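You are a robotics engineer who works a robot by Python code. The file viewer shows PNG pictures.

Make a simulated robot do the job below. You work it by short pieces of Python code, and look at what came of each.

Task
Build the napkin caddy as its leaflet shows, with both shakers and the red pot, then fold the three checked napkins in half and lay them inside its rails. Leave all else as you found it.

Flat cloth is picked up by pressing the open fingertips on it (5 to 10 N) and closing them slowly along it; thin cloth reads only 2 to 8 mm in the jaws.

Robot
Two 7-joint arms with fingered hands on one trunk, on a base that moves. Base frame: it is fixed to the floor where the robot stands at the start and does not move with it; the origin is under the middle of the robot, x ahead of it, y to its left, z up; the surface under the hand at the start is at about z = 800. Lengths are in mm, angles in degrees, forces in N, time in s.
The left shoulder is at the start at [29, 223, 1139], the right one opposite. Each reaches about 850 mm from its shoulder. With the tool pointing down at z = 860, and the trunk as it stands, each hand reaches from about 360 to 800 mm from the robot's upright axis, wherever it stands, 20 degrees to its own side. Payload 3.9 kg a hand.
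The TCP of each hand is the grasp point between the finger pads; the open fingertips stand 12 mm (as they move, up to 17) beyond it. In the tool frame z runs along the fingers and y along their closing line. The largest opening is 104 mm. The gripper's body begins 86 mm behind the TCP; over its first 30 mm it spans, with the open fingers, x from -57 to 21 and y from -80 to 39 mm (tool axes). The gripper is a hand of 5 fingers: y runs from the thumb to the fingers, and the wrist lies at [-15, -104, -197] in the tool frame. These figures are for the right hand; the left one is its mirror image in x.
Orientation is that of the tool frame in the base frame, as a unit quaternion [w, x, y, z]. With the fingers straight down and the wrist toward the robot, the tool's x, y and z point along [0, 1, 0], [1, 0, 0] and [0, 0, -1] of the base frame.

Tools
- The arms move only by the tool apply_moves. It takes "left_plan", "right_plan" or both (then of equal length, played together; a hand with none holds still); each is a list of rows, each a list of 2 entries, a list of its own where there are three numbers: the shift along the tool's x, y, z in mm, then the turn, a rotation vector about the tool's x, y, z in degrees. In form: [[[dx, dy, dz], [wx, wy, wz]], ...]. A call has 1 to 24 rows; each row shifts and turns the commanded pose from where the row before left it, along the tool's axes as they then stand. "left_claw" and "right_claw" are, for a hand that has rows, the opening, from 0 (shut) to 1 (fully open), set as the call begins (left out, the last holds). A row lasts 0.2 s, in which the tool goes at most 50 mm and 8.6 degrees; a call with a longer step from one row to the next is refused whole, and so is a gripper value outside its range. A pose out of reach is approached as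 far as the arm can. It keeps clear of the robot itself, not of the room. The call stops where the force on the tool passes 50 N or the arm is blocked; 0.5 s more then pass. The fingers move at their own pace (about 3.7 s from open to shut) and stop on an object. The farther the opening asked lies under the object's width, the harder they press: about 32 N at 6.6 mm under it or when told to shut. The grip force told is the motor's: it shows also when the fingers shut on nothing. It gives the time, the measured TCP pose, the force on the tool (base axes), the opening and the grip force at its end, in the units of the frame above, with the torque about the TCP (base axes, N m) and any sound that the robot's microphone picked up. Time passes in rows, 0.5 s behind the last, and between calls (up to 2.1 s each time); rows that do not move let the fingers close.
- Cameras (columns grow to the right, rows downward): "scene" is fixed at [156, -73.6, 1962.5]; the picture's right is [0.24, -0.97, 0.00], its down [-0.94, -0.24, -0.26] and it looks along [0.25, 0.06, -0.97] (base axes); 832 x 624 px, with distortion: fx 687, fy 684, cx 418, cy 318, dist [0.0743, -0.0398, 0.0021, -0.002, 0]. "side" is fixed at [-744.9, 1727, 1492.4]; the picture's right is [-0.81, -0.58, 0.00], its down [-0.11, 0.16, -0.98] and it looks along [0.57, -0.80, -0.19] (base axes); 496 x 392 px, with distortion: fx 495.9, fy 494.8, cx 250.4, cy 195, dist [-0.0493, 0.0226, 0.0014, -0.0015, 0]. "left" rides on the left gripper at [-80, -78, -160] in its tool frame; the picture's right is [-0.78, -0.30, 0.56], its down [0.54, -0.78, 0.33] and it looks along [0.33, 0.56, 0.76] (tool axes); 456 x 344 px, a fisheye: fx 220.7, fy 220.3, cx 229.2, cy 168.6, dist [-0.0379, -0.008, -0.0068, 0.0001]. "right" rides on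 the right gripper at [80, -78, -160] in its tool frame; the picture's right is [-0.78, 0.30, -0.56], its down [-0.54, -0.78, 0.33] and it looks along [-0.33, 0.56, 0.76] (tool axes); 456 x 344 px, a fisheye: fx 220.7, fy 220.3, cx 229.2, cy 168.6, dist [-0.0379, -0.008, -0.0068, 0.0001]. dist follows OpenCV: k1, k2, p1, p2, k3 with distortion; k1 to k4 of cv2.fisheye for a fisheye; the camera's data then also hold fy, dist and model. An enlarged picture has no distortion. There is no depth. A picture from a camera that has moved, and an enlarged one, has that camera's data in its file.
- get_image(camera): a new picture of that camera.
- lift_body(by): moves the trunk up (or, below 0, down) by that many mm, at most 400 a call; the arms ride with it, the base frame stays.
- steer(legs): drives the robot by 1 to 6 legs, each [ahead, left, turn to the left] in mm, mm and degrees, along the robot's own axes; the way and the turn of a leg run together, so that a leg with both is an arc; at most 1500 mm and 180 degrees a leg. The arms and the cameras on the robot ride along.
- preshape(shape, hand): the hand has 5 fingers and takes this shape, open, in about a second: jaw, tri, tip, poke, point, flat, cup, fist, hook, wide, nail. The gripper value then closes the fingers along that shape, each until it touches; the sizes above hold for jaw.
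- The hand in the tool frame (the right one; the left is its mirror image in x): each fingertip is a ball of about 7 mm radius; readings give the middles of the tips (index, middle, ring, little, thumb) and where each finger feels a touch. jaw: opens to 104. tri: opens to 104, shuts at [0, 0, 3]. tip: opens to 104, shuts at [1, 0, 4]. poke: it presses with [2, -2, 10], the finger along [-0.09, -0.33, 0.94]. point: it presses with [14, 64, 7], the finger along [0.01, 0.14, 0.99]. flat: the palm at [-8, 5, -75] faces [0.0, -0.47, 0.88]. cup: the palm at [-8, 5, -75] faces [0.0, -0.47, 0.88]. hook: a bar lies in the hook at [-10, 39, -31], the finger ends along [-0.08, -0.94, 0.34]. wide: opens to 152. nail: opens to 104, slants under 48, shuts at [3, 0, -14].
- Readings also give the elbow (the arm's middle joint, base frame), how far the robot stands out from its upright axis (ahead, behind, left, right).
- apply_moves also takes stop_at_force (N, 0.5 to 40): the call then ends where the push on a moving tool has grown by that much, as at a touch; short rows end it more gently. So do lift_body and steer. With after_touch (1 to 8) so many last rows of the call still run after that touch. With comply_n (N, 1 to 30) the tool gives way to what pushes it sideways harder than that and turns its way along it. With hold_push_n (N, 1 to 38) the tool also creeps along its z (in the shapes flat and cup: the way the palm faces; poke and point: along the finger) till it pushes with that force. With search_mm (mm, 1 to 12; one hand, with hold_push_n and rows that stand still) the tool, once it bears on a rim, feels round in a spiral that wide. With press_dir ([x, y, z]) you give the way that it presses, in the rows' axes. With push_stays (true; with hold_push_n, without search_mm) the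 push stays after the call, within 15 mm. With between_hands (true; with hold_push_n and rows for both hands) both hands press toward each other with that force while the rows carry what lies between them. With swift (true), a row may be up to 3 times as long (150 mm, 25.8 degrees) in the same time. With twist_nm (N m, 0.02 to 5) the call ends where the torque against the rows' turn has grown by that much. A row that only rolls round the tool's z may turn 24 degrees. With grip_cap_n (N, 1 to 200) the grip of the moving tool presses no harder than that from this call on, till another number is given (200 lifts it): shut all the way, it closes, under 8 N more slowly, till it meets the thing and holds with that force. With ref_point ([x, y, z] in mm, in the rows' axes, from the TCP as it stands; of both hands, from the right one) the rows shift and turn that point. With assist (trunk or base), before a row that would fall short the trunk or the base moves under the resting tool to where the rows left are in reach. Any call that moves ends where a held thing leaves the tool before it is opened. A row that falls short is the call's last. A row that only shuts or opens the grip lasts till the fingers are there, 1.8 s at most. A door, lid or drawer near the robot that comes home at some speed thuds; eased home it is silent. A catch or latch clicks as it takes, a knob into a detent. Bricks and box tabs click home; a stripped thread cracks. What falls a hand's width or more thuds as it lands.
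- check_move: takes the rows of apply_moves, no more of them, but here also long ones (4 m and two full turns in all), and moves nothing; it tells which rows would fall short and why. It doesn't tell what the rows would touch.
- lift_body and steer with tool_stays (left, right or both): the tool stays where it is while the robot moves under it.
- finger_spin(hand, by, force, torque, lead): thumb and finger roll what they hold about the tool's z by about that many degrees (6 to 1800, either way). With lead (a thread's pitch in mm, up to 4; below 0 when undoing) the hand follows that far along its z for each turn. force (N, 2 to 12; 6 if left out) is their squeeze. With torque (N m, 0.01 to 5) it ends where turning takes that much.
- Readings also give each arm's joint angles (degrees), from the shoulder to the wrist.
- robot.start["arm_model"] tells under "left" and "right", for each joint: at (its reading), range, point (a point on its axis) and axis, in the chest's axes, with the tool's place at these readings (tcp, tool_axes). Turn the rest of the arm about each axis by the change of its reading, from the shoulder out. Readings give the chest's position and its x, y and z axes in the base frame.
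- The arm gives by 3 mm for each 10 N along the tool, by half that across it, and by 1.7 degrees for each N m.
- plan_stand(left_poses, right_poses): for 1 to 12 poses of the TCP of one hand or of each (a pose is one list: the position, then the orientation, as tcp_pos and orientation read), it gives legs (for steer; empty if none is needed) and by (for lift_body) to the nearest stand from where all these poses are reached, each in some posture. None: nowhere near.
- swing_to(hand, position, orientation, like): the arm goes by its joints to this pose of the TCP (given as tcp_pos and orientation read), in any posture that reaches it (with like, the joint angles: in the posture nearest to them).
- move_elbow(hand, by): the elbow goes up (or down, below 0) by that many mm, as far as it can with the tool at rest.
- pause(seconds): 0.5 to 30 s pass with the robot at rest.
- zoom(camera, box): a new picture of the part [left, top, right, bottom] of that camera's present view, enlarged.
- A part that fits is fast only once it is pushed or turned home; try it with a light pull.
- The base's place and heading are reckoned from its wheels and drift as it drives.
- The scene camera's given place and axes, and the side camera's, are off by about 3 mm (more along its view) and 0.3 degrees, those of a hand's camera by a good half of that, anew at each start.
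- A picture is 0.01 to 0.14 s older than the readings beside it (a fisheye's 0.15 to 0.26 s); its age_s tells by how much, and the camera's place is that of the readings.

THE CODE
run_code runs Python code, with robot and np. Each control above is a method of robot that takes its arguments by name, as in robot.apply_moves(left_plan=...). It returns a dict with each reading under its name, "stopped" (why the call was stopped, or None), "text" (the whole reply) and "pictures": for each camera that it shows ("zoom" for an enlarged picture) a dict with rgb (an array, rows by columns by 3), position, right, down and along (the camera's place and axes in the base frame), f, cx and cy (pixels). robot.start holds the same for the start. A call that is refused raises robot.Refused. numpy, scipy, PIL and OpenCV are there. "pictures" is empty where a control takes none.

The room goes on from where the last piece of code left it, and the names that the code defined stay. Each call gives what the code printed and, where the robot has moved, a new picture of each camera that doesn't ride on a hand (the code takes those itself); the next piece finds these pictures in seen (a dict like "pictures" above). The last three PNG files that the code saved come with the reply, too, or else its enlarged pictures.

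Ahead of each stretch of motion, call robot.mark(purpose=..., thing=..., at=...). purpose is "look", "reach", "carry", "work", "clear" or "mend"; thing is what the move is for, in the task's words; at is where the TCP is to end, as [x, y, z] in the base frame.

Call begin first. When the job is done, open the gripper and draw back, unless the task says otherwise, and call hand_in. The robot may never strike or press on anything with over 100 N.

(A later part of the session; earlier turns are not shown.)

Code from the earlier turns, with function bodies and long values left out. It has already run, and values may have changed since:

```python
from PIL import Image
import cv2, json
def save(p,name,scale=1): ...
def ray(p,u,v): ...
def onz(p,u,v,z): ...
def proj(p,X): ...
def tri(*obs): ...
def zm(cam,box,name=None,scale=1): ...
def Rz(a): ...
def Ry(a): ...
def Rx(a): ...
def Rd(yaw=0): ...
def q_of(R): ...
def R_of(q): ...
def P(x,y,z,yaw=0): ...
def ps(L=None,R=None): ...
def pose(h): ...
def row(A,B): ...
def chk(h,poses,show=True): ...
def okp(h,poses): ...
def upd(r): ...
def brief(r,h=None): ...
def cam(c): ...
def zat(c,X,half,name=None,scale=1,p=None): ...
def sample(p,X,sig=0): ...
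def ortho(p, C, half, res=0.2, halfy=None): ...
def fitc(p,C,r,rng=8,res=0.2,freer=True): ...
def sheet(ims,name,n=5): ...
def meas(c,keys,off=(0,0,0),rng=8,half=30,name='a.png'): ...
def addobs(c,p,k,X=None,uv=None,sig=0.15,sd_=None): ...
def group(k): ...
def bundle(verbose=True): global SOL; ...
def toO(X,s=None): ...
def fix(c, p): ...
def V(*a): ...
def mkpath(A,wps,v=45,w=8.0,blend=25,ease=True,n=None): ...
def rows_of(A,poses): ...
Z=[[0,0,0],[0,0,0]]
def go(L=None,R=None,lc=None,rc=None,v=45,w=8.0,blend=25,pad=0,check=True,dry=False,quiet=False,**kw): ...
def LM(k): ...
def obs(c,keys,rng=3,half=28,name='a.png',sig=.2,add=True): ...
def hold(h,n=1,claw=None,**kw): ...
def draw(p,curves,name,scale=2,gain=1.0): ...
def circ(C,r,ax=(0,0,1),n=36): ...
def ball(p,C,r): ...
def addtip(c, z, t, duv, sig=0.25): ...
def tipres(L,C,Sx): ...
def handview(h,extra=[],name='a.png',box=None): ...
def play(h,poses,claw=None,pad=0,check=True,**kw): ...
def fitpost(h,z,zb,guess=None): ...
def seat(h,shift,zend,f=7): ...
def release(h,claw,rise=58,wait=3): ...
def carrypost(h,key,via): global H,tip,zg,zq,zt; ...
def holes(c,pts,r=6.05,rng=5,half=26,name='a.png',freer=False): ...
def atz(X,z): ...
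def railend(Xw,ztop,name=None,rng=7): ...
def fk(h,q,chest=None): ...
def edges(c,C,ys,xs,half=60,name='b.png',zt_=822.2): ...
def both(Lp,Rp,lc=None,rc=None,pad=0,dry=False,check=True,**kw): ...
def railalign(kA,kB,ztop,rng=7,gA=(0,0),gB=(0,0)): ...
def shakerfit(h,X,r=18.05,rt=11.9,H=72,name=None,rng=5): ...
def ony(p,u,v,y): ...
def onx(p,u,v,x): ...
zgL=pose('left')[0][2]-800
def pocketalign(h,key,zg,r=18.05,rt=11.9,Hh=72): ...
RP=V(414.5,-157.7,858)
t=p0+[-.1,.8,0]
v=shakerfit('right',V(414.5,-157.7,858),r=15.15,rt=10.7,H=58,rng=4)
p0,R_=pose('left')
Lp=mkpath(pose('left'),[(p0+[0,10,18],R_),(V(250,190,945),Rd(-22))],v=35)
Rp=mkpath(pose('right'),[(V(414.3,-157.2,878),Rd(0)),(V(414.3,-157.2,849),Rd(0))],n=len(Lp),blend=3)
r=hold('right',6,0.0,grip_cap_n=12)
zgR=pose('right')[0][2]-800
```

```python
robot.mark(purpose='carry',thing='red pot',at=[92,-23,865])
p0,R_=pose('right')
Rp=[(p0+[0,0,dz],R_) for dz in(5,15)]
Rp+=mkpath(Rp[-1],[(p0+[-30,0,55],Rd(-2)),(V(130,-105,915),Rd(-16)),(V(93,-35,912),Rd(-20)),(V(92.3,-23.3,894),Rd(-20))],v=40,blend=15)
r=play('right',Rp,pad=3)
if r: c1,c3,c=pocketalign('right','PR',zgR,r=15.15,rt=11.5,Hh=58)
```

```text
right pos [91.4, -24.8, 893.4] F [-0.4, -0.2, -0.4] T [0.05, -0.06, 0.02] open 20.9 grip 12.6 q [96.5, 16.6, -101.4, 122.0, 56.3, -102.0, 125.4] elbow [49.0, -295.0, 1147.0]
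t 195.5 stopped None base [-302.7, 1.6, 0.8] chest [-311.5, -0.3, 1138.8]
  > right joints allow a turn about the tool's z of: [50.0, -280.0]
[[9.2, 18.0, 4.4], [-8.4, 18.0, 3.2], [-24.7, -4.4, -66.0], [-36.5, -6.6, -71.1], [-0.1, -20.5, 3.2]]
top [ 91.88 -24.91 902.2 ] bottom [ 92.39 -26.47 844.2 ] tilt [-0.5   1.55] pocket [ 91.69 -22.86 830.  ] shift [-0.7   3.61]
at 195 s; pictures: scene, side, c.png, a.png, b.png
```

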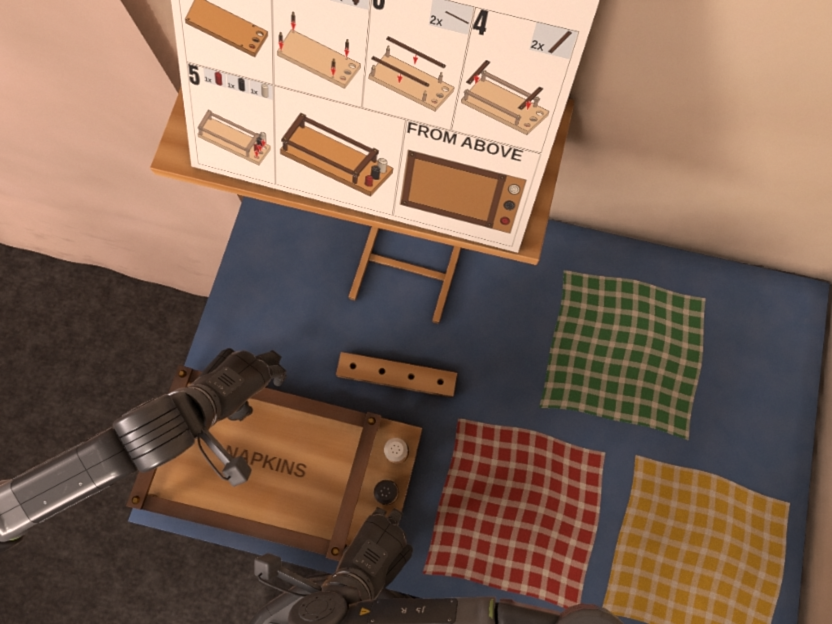

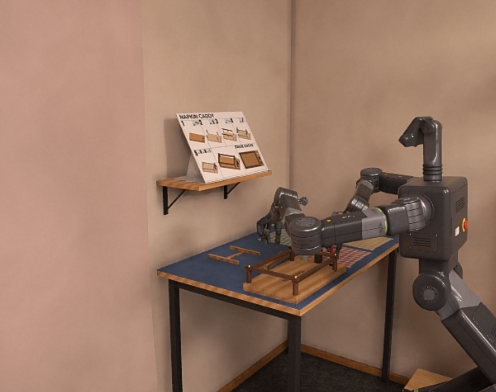

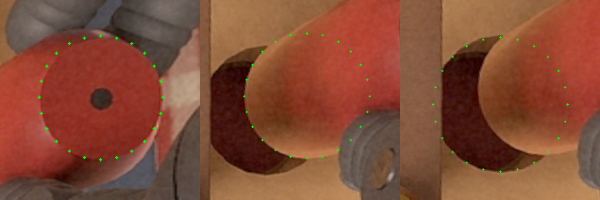

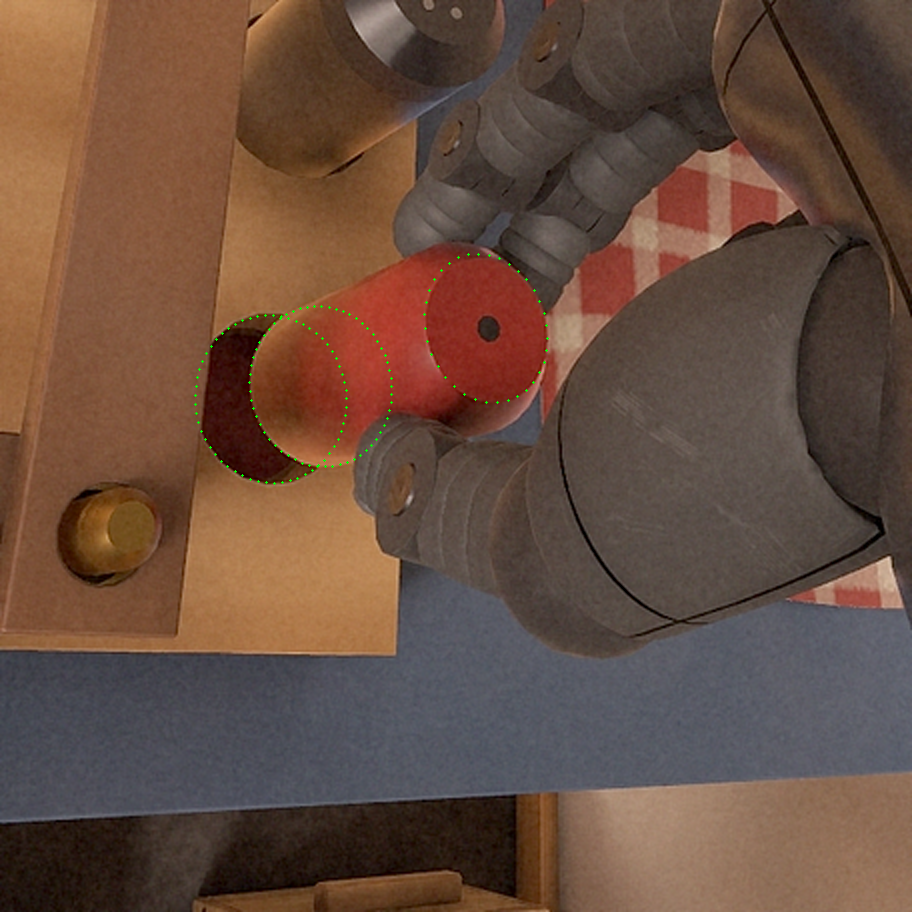

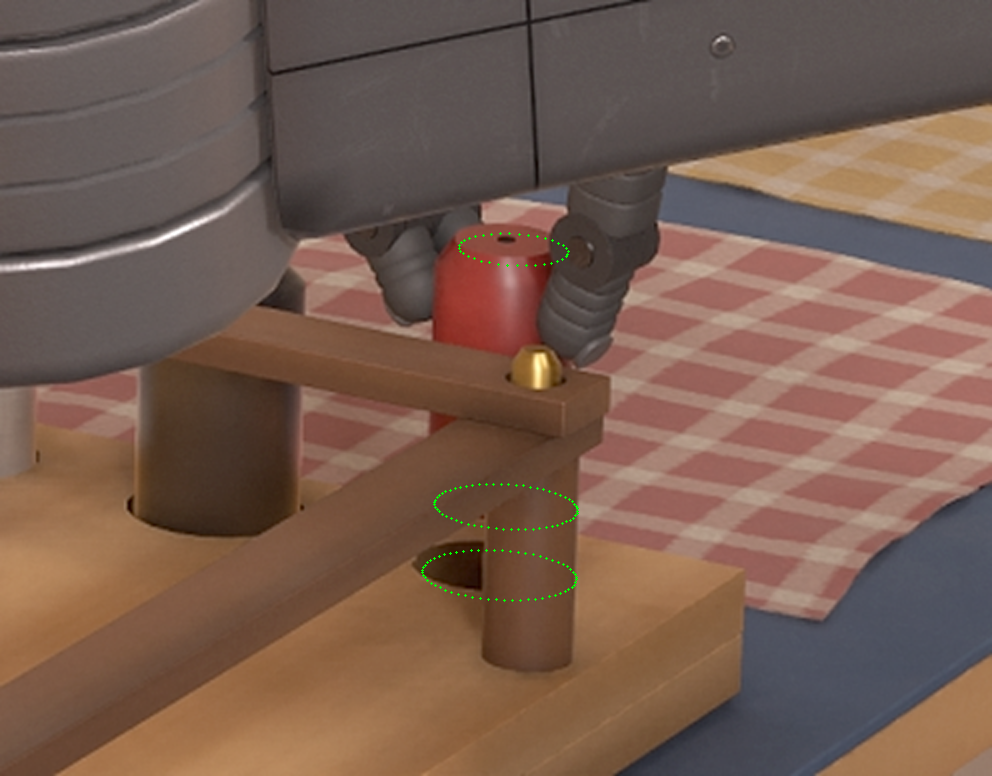

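```python
p0,R_=pose('right');t=p0+[-.6,3.4,0]
r=play('right',[(atz(t,z),R_) for z in(889,884,880,876,872,869,866.5,864,862,860)],stop_at_force=4)
handview('right',box=[155,150,295,290]);zq=zat('side',[120,-23,860],26,'b.png',2)
```

```text
right pos [91.3, -22.1, 864.5] F [-0.2, -0.4, 1.0] T [0.1, -0.03, 0.03] open 20.9 grip 12.4 q [93.1, 15.7, -104.0, 120.5, 52.1, -100.8, 126.4] elbow [50.0, -290.0, 1127.0]
t 198.1 stopped stopped in row 10 (right hand): the force on the tool changed by as much as was asked; the commanded pose now lies on the row's line, as far along as the tool got base [-302.7, 1.6, 0.8] chest [-311.5, -0.3, 1138.7]
  > right joints allow a turn about the tool's z of: [50.0, -90.0]
  > stopped in row 10 (right hand): the force on the tool changed by as much as was asked; the commanded pose now lies on the row's line, as far along as the tool got
[[9.2, 18.0, 4.4], [-8.4, 18.0, 3.2], [-24.7, -4.4, -66.0], [-36.5, -6.6, -71.1], [-0.1, -20.5, 3.2]]
at 198 s; pictures: scene, side, a.png, b.png
```

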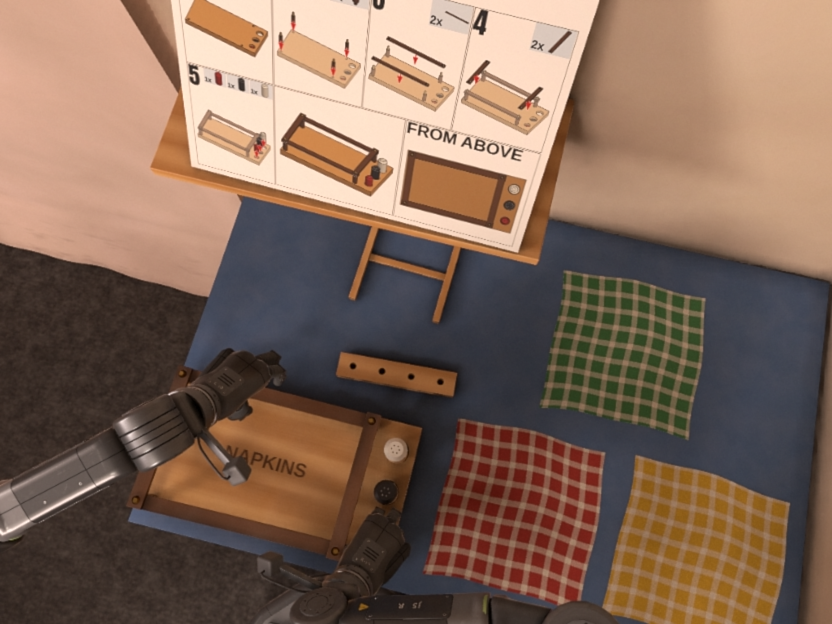

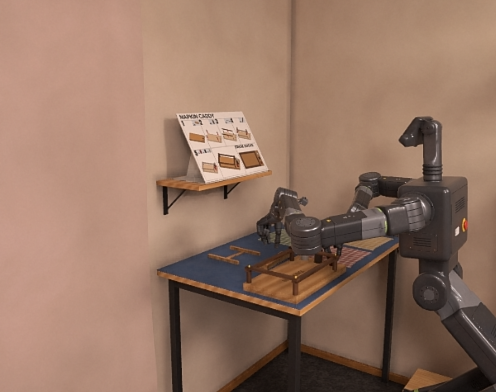

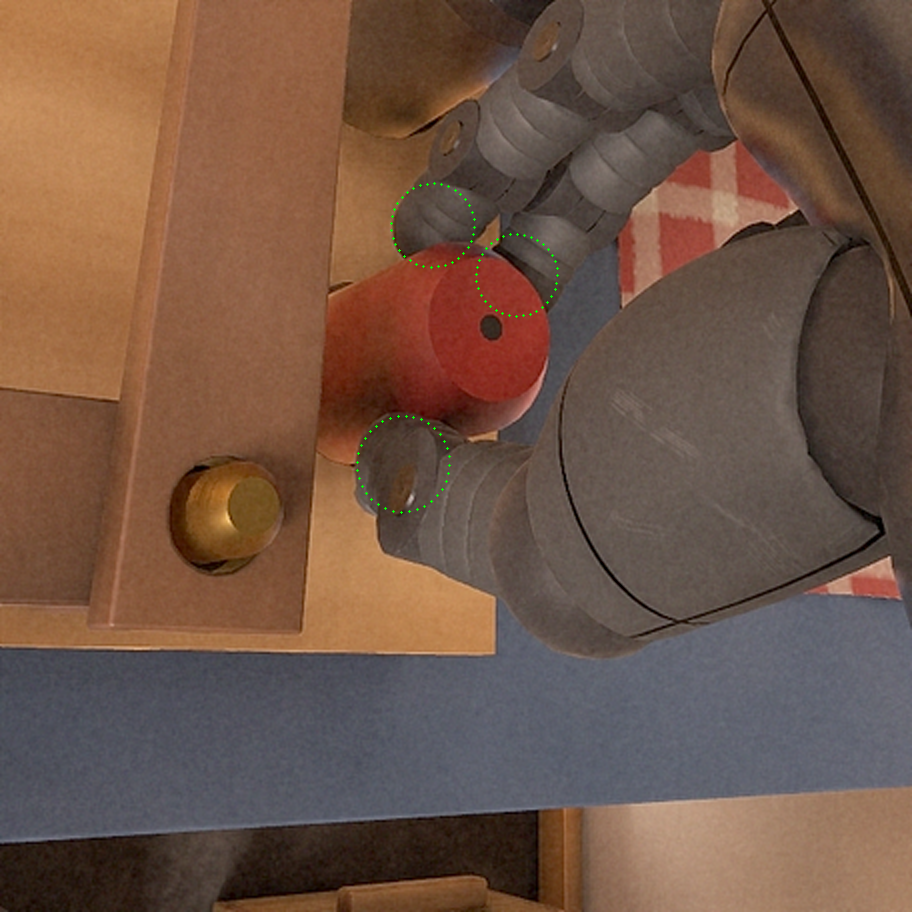

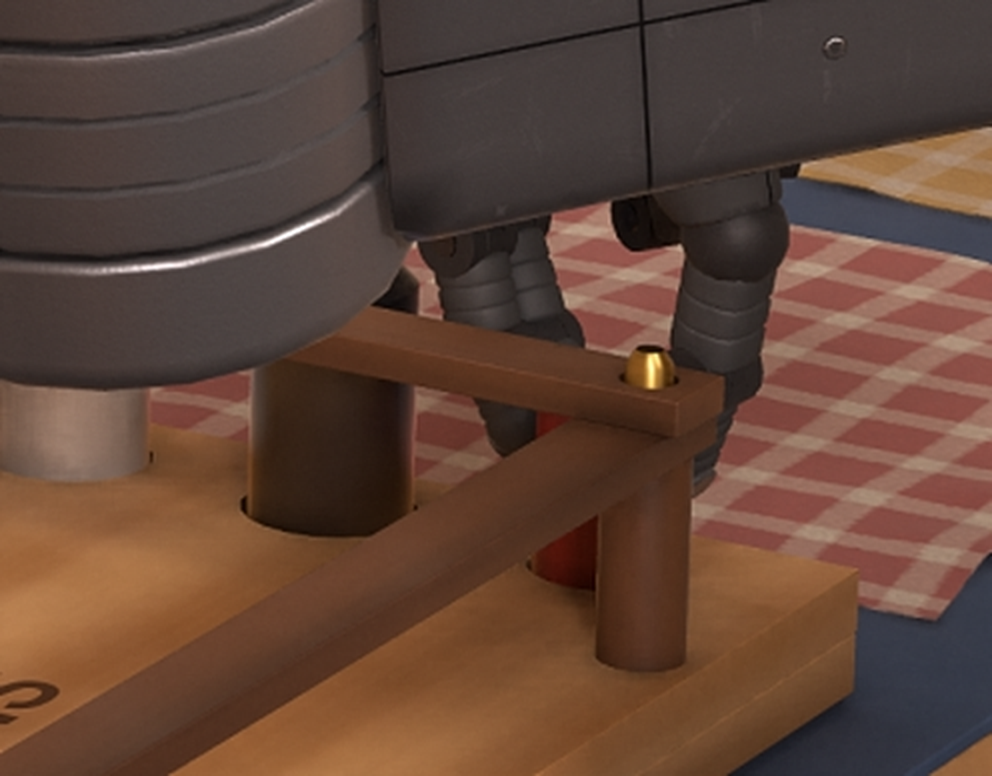

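```python
robot.mark(purpose='clear',thing='red pot',at=[91,-22,915])
p0,R_=pose('right')
r=play('right',[(p0+[0,0,dz],R_) for dz in(0,0,0,10,30,50)],claw=0.32,pad=1)
def topview(C,half,halfy,name,res=.5,z=None,grid=20,zoomhalf=None):
    C=np.array(C,float);hs=zoomhalf or int(max(half*1.33,halfy)*0.62*1.35)
    p=fix('scene',z if z is not None else zat('scene',C,min(hs,416)));im=np.clip((ortho(p,C,half,res,halfy)/255)**.8*275,0,255).astype('uint8').copy()
    for x in np.arange(np.ceil((C[0]-half)/grid)*grid,C[0]+half,grid):
        i=int(round((C[0]+half-x)/res));cv2.line(im,(0,i),(8,i),(255,255,255));cv2.putText(im,str(int(x)),(10,i+4),0,.38,(255,255,0))
    for y in np.arange(np.ceil((C[1]-halfy)/(2*grid))*2*grid,C[1]+halfy,2*grid):
        j=int(round((C[1]+halfy-y)/res));cv2.line(im,(j,0),(j,8),(255,255,255));cv2.putText(im,str(int(y)),(j-14,22),0,.38,(255,255,0))
    Image.fromarray(im).save(name);return p
topview([340,-385,803],310,310,'a.png',res=.6)
zq=zat('side',[250,-380,805],62,'b.png',2)
zr2=zm('right',[250,130,456,344],'c.png',2)
```

```text
right pos [91.0, -21.6, 914.2] F [-0.3, -0.3, -0.1] T [0.06, -0.05, 0.02] open 32.2 grip 0.1 q [101.0, 15.8, -101.4, 122.1, 60.8, -100.8, 126.0] elbow [48.0, -291.0, 1173.0]
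t 200.8 stopped None base [-302.7, 1.6, 0.8] chest [-311.6, -0.4, 1139.6]
  > right joints allow a turn about the tool's z of: [60.0, -280.0]
[[8.4, 23.8, 4.1], [-8.4, 23.9, 4.0], [-24.8, -6.5, -55.6], [-35.7, -8.1, -61.9], [-0.3, -25.7, 2.5]]
at 201 s; pictures: scene, side, a.png, b.png, c.png
```

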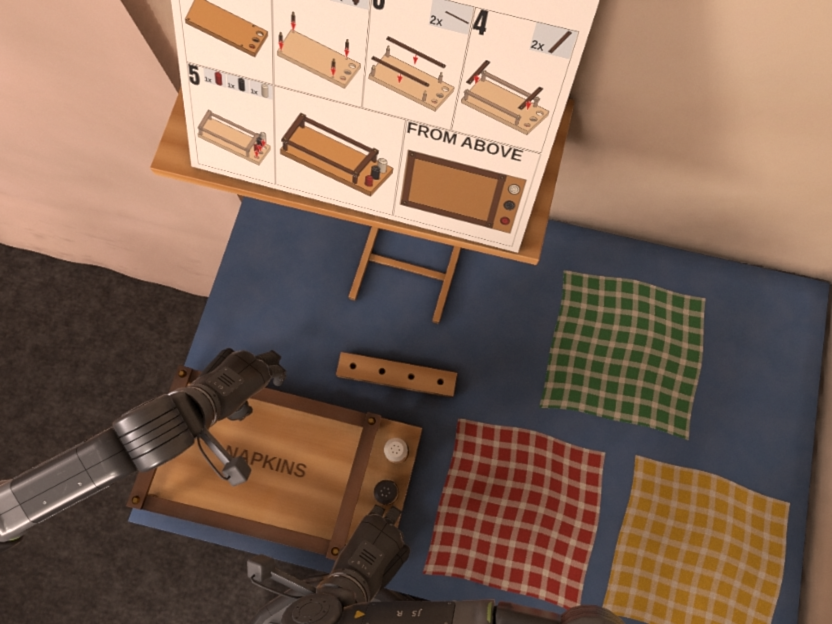

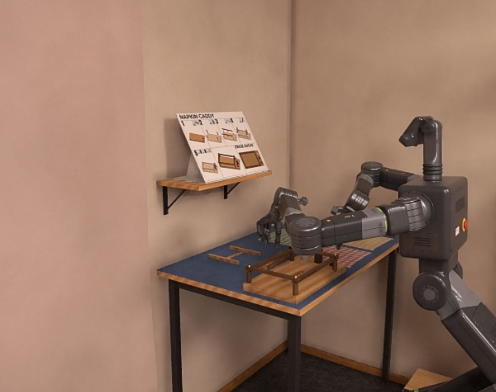

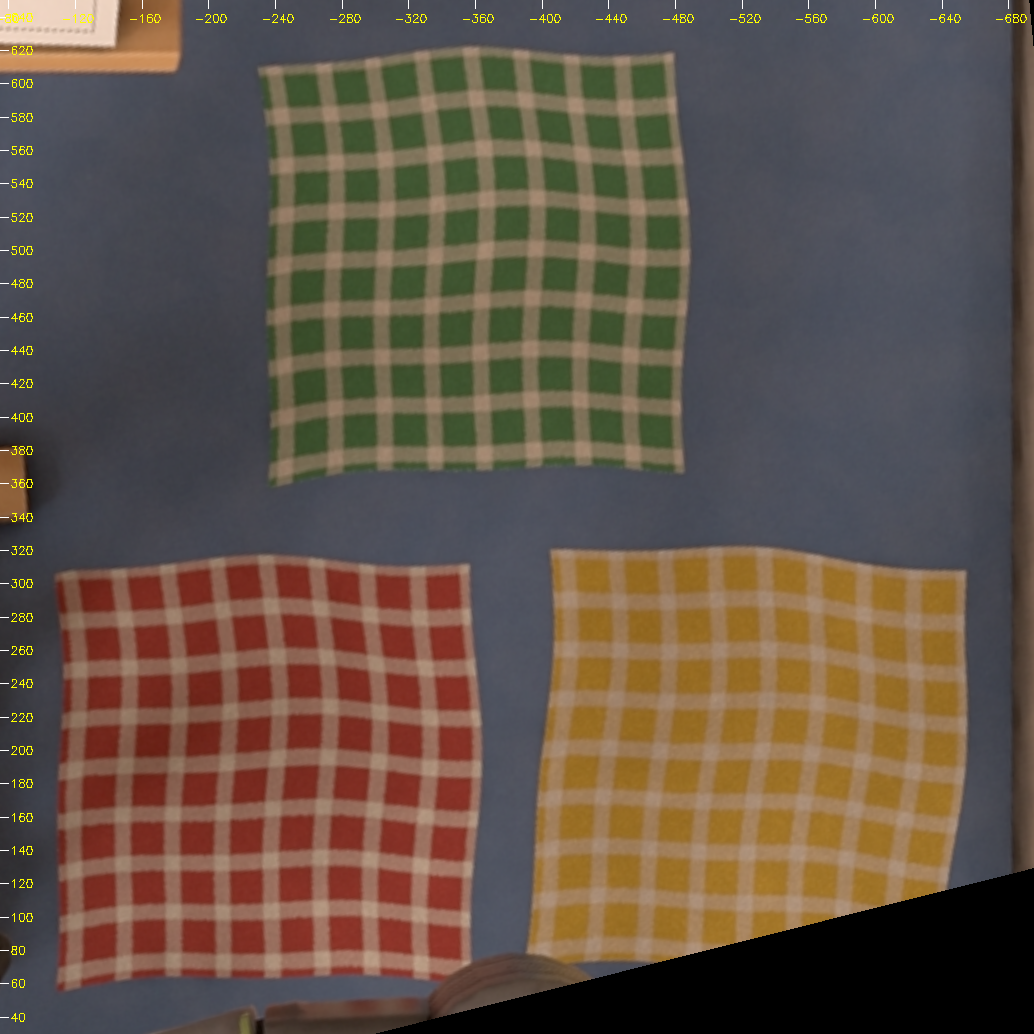

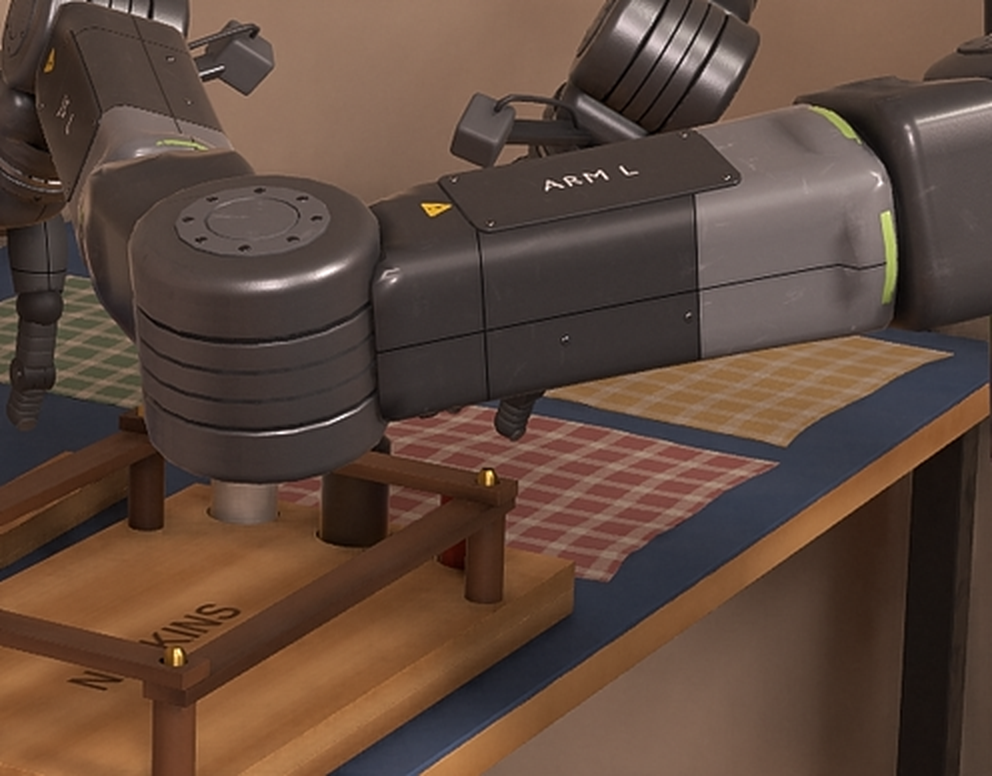

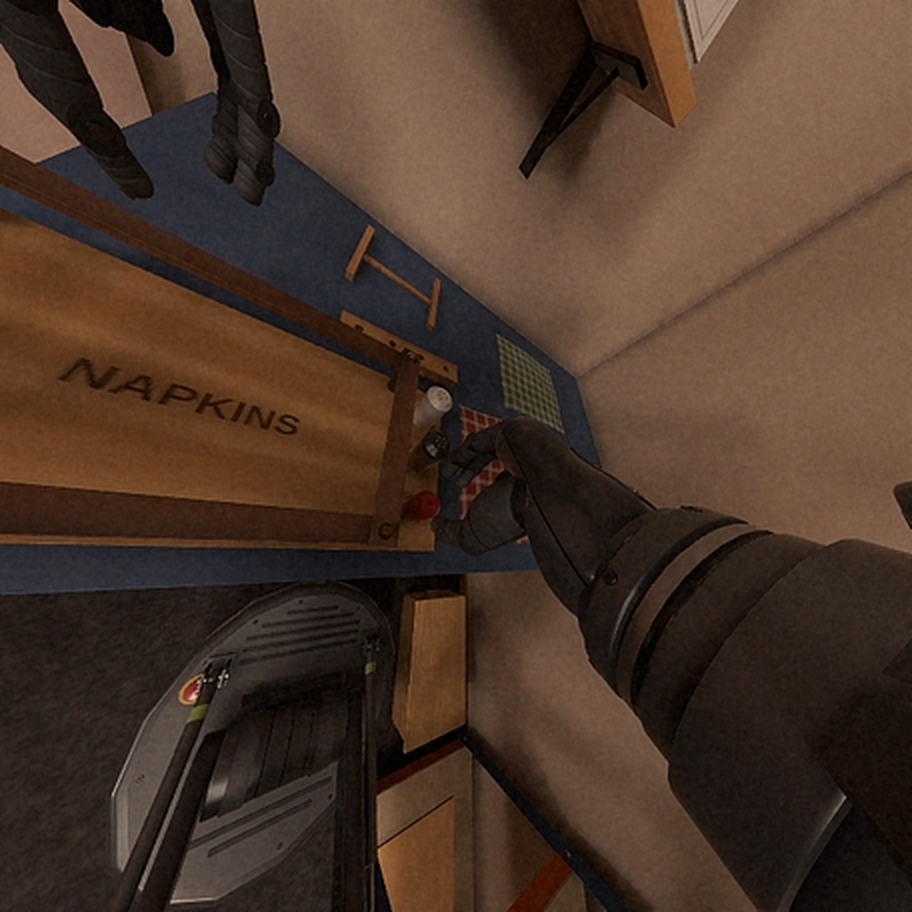

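```python
YW=8;HS=100
def LR(x,yc,z,ang=0,hs=None,yw=None):
    hs=HS if hs is None else hs;yw=YW if yw is None else yw
    d=Rz(ang)@V(0,hs,0);c=V(x,yc,z)
    return (c+d,Rd(ang-yw)),(c-d,Rd(ang+yw))
cx,cy=185.7,-235.5
Lg,Rg=LR(cx,cy,822)
pR,RR=pose('right');pL,RL=pose('left')
Rp=mkpath(pose('right'),[(pR+[10,-40,6],Rd(-14)),(V(cx-10,Rg[0][1]+20,890),Rd(6)),(atz(Rg[0],850),Rg[1]),Rg],v=36)
Lp=mkpath(pose('left'),[(V(205,-60,935),Rd(-12)),(atz(Lg[0],905),Lg[1]),Lg],v=32)
print(len(Lp),len(Rp))
both(Lp,Rp,dry=True)
a={'left_plan':rows_of(pose('left'),[(V(205,-60,935),Rd(-12)),Lg]+[LR(*q)[0] for q in[(cx,cy,812),(cx,cy,1020),(140,0,1020),(80,178,1020),(80,178,945),(140,178,915),(192,178,856)]]),
   'right_plan':rows_of(pose('right'),[(V(cx,-300,890),Rd(6)),Rg]+[LR(*q)[1] for q in[(cx,cy,812),(cx,cy,1020),(140,0,1020),(80,178,1020),(80,178,945),(140,178,915),(192,178,856)]])}
print(robot.check_move(**a)['text'])
```

```text
15 12
CHECK 15 every row is in reach
left fingertips at the last pose, as now bent (base frame): [[214.0, -148.0, 818.0], [215.0, -130.0, 818.0], [182.0, -110.0, 878.0], [182.0, -99.0, 884.0], [155.0, -131.0, 819.0]]
right fingertips at the last pose, as now bent (base frame): [[209.0, -323.0, 818.0], [211.0, -341.0, 818.0], [183.0, -361.0, 878.0], [183.0, -372.0, 884.0], [161.0, -339.0, 819.0]]
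every row is in reach
left fingertips at the last pose, as now bent (base frame): [[220.0, 265.0, 852.0], [222.0, 283.0, 852.0], [189.0, 304.0, 912.0], [189.0, 315.0, 918.0], [162.0, 282.0, 853.0]]
right fingertips at the last pose, as now bent (base frame): [[214.0, 90.0, 852.0], [217.0, 72.0, 852.0], [189.0, 52.0, 912.0], [189.0, 41.0, 918.0], [167.0, 74.0, 853.0]]
at 201 s; pictures: scene, side
```

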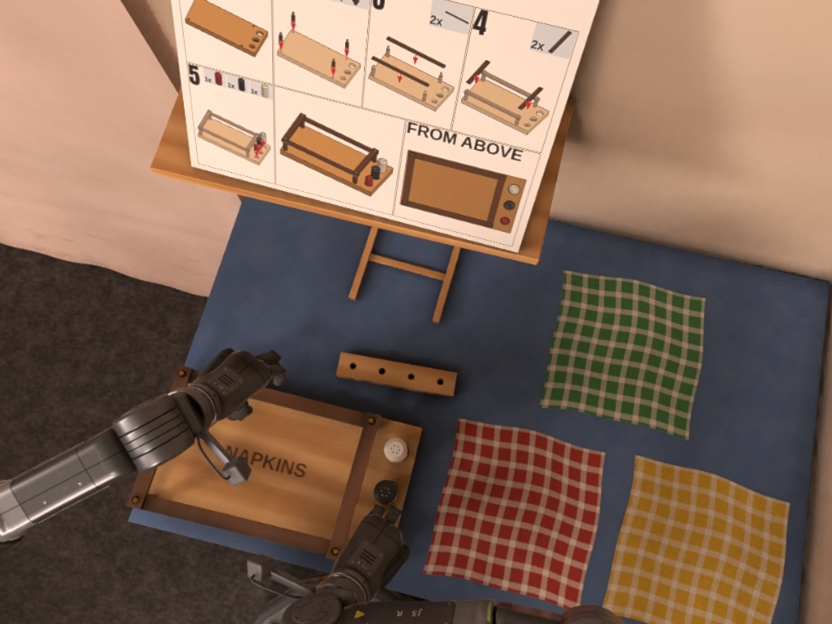

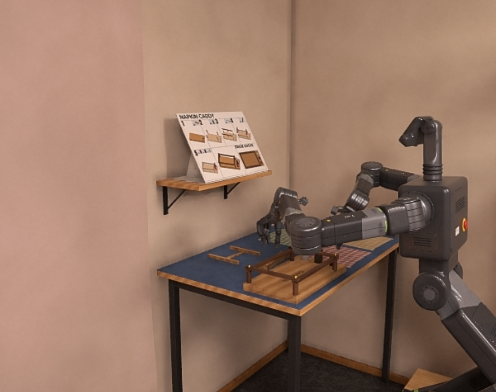

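```python
cx,cy=184.4,-237.5
Lg,Rg=LR(cx,cy,822,ang=0.75)
robot.mark(purpose='reach',thing='red checked napkin',at=[float(Rg[0][0]),float(Rg[0][1]),813])
Rp=mkpath(pose('right'),[(pR+[10,-40,6],Rd(-14)),(V(cx-10,Rg[0][1]+20,890),Rd(6)),(atz(Rg[0],850),Rg[1]),Rg],v=36)
Lp=mkpath(pose('left'),[(V(205,-60,935),Rd(-12)),(atz(Lg[0],910),Lg[1]),Lg],v=32,blend=18)
r=both(Lp,Rp,lc=.48,rc=.48,pad=2)
save(cam('left'),'a.png',2);save(cam('right'),'b.png',2)
topview([186,-237,803],150,170,'c.png',res=.4);
```

```text
left pos [183.1, -137.2, 821.7] F [0.4, -0.1, 0.4] T [0.03, 0.08, 0.03] open 49.0 grip 0.0 q [75.4, -2.2, -89.6, 83.2, 34.9, -81.5, 80.5] elbow [34.0, 193.0, 1032.0]
right pos [186.4, -337.4, 821.2] F [-0.1, -0.4, -0.1] T [0.08, -0.03, 0.02] open 48.1 grip 0.1 q [98.3, 71.3, -117.0, 108.9, 54.2, -38.5, 48.7] elbow [-145.0, -527.0, 1136.0]
t 205.0 stopped None base [-302.7, 1.6, 0.8] chest [-311.6, -4.1, 1138.3]
  > left joints allow a turn about the tool's z of: [130.0, -50.0]
  > right joints allow a turn about the tool's z of: [140.0, -10.0]
[[-8.7, 31.5, 4.6], [8.9, 31.6, 3.6], [25.0, -7.1, -56.3], [35.8, -8.0, -62.5], [0.4, -32.7, 2.4]] [[8.0, 32.7, 4.0], [-8.8, 31.8, 3.9], [-24.8, -6.5, -55.6], [-35.7, -8.1, -61.9], [-0.8, -33.0, 2.6]]
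at 205 s; pictures: scene, side, a.png, b.png, c.png
```

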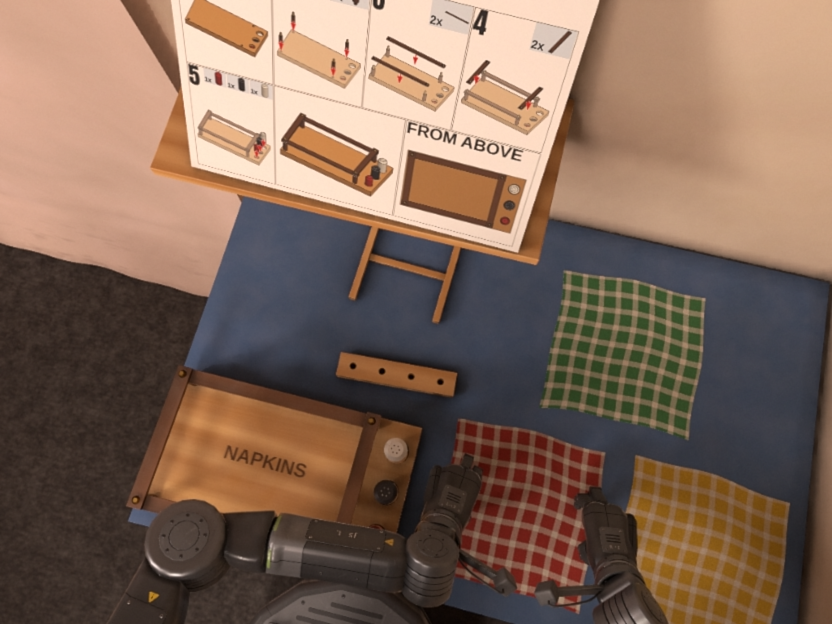

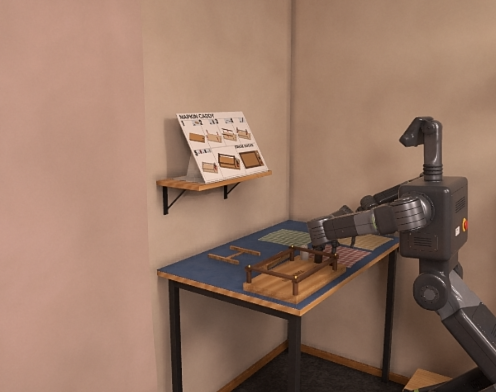

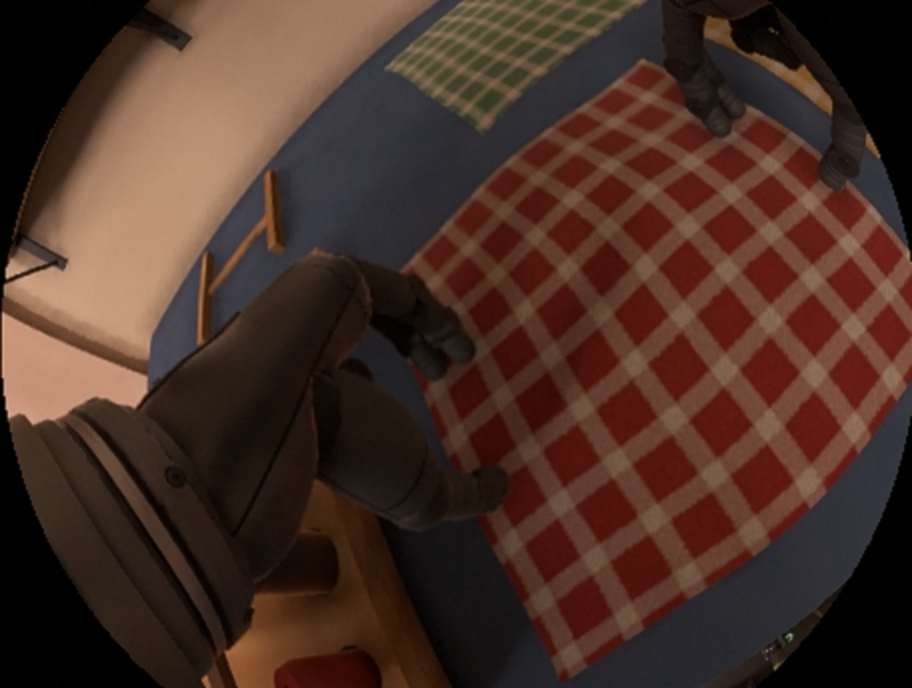

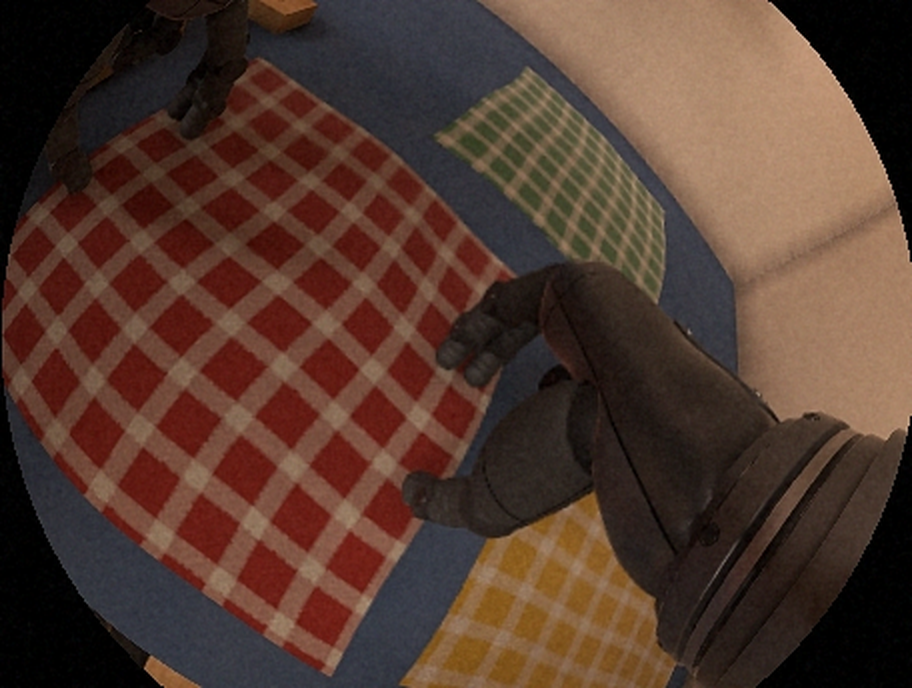

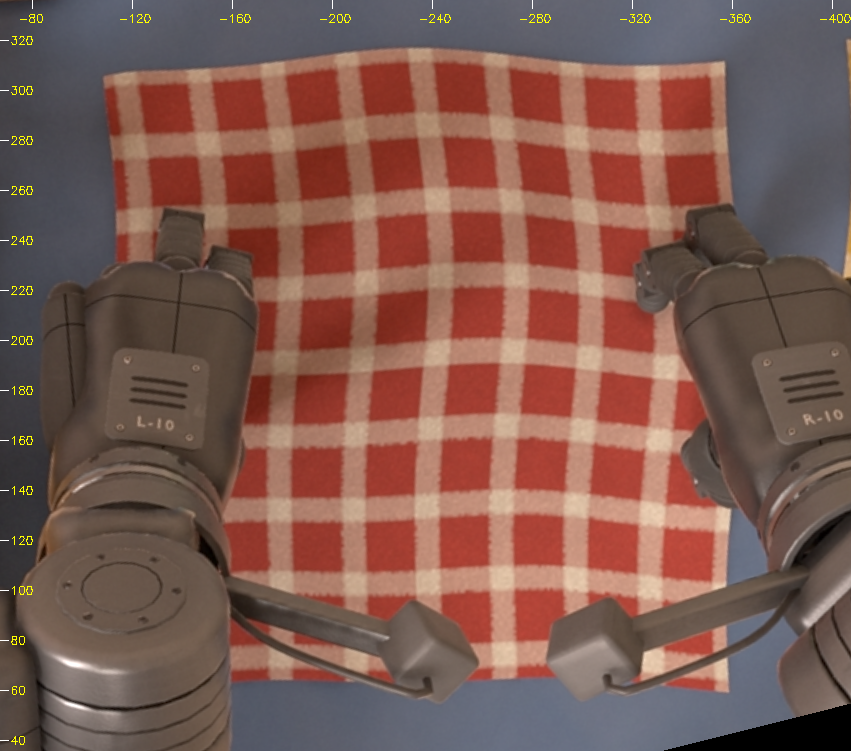

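```python
r=upd(robot.apply_moves(left_plan=[Z]*7,right_plan=[Z]*7,hold_push_n=6));brief(r)
print(r['left_fingertips'],r['right_fingertips'],r.get('left_touch'),r.get('right_touch'))
```

```text
left pos [182.8, -137.8, 812.0] F [0.0, 0.4, 6.1] T [0.01, 0.12, 0.01] open 49.9 grip 0.1 q [74.4, -2.4, -90.2, 82.2, 33.8, -80.4, 80.7] elbow [32.0, 192.0, 1027.0]
right pos [186.4, -337.7, 812.8] F [0.0, -1.0, 6.1] T [0.03, 0.06, 0.03] open 49.9 grip 0.0 q [96.7, 70.8, -116.9, 108.0, 52.9, -37.3, 49.5] elbow [-142.0, -526.0, 1133.0]
t 206.8 stopped None base [-302.7, 1.6, 0.8] chest [-313.0, -3.6, 1138.4]
  > left joints allow a turn about the tool's z of: [120.0, -50.0]
  > right joints allow a turn about the tool's z of: [140.0, -10.0]
[[-8.7, 31.5, 4.6], [8.9, 31.6, 3.6], [25.0, -7.1, -56.3], [35.8, -8.0, -62.5], [0.4, -32.7, 2.4]] [[8.6, 32.5, 3.5], [-8.8, 31.8, 3.9], [-24.8, -6.5, -55.6], [-35.7, -8.1, -61.9], [-0.8, -33.0, 2.6]] None None
at 207 s; pictures: scene, side
```

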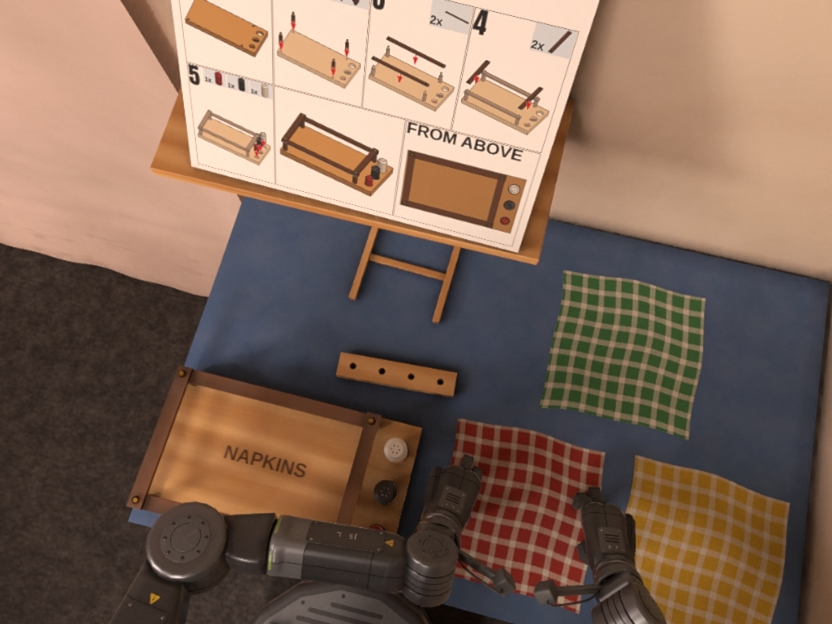

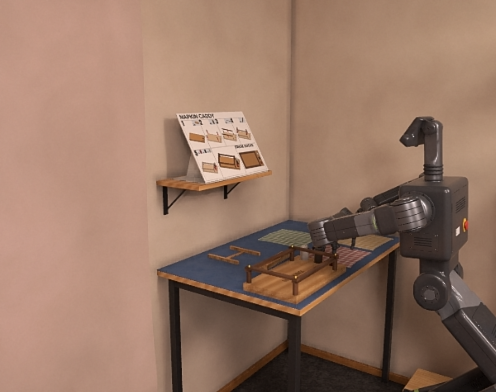

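```python
robot.mark(purpose='work',thing='red checked napkin',at=[186.4,-337.7,813])
r=upd(robot.apply_moves(left_plan=[Z]*11,right_plan=[Z]*11,left_claw=0,right_claw=0,hold_push_n=6,grip_cap_n=15));brief(r)
print(r['left_fingertips'],r['right_fingertips'],r.get('left_touch'),r.get('right_touch'))
save(cam('left'),'a.png',2);save(cam('right'),'b.png',2)
topview([186,-237,803],150,170,'c.png',res=.4);
```

```text
left pos [184.2, -138.4, 812.3] F [0.2, -0.5, 3.2] T [0.03, 0.09, 0.01] open 8.1 grip 0.0 q [74.4, -2.4, -90.1, 82.3, 33.7, -80.3, 80.6] elbow [32.0, 192.0, 1027.0]
right pos [186.8, -337.9, 812.0] F [-0.1, -0.4, 1.2] T [0.09, -0.08, 0.02] open 8.7 grip 15.3 q [96.6, 70.8, -116.8, 108.1, 52.8, -37.4, 49.7] elbow [-143.0, -526.0, 1133.0]
t 209.7 stopped stopped in row 3 (left hand): the held thing left the tool; the commanded pose is now the measured one base [-302.7, 1.6, 0.8] chest [-312.0, -4.1, 1138.3]
  > left joints allow a turn about the tool's z of: [120.0, -50.0]
  > right joints allow a turn about the tool's z of: [140.0, -10.0]
  > stopped in row 3 (left hand): the held thing left the tool; the commanded pose is now the measured one
[[-9.2, 24.2, 4.3], [9.0, 0.5, 4.3], [23.9, -6.9, -55.3], [35.8, -8.0, -62.5], [0.1, -10.7, 3.1]] [[8.9, 9.4, 1.6], [-10.2, 0.1, 2.3], [-24.0, -6.9, -64.6], [-35.0, -7.1, -69.0], [3.5, -5.2, -2.1]] [None, None, None, None, [-2.7, -14.5, 12.4]] None
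at 211 s; pictures: scene, side, a.png, b.png, c.png
```

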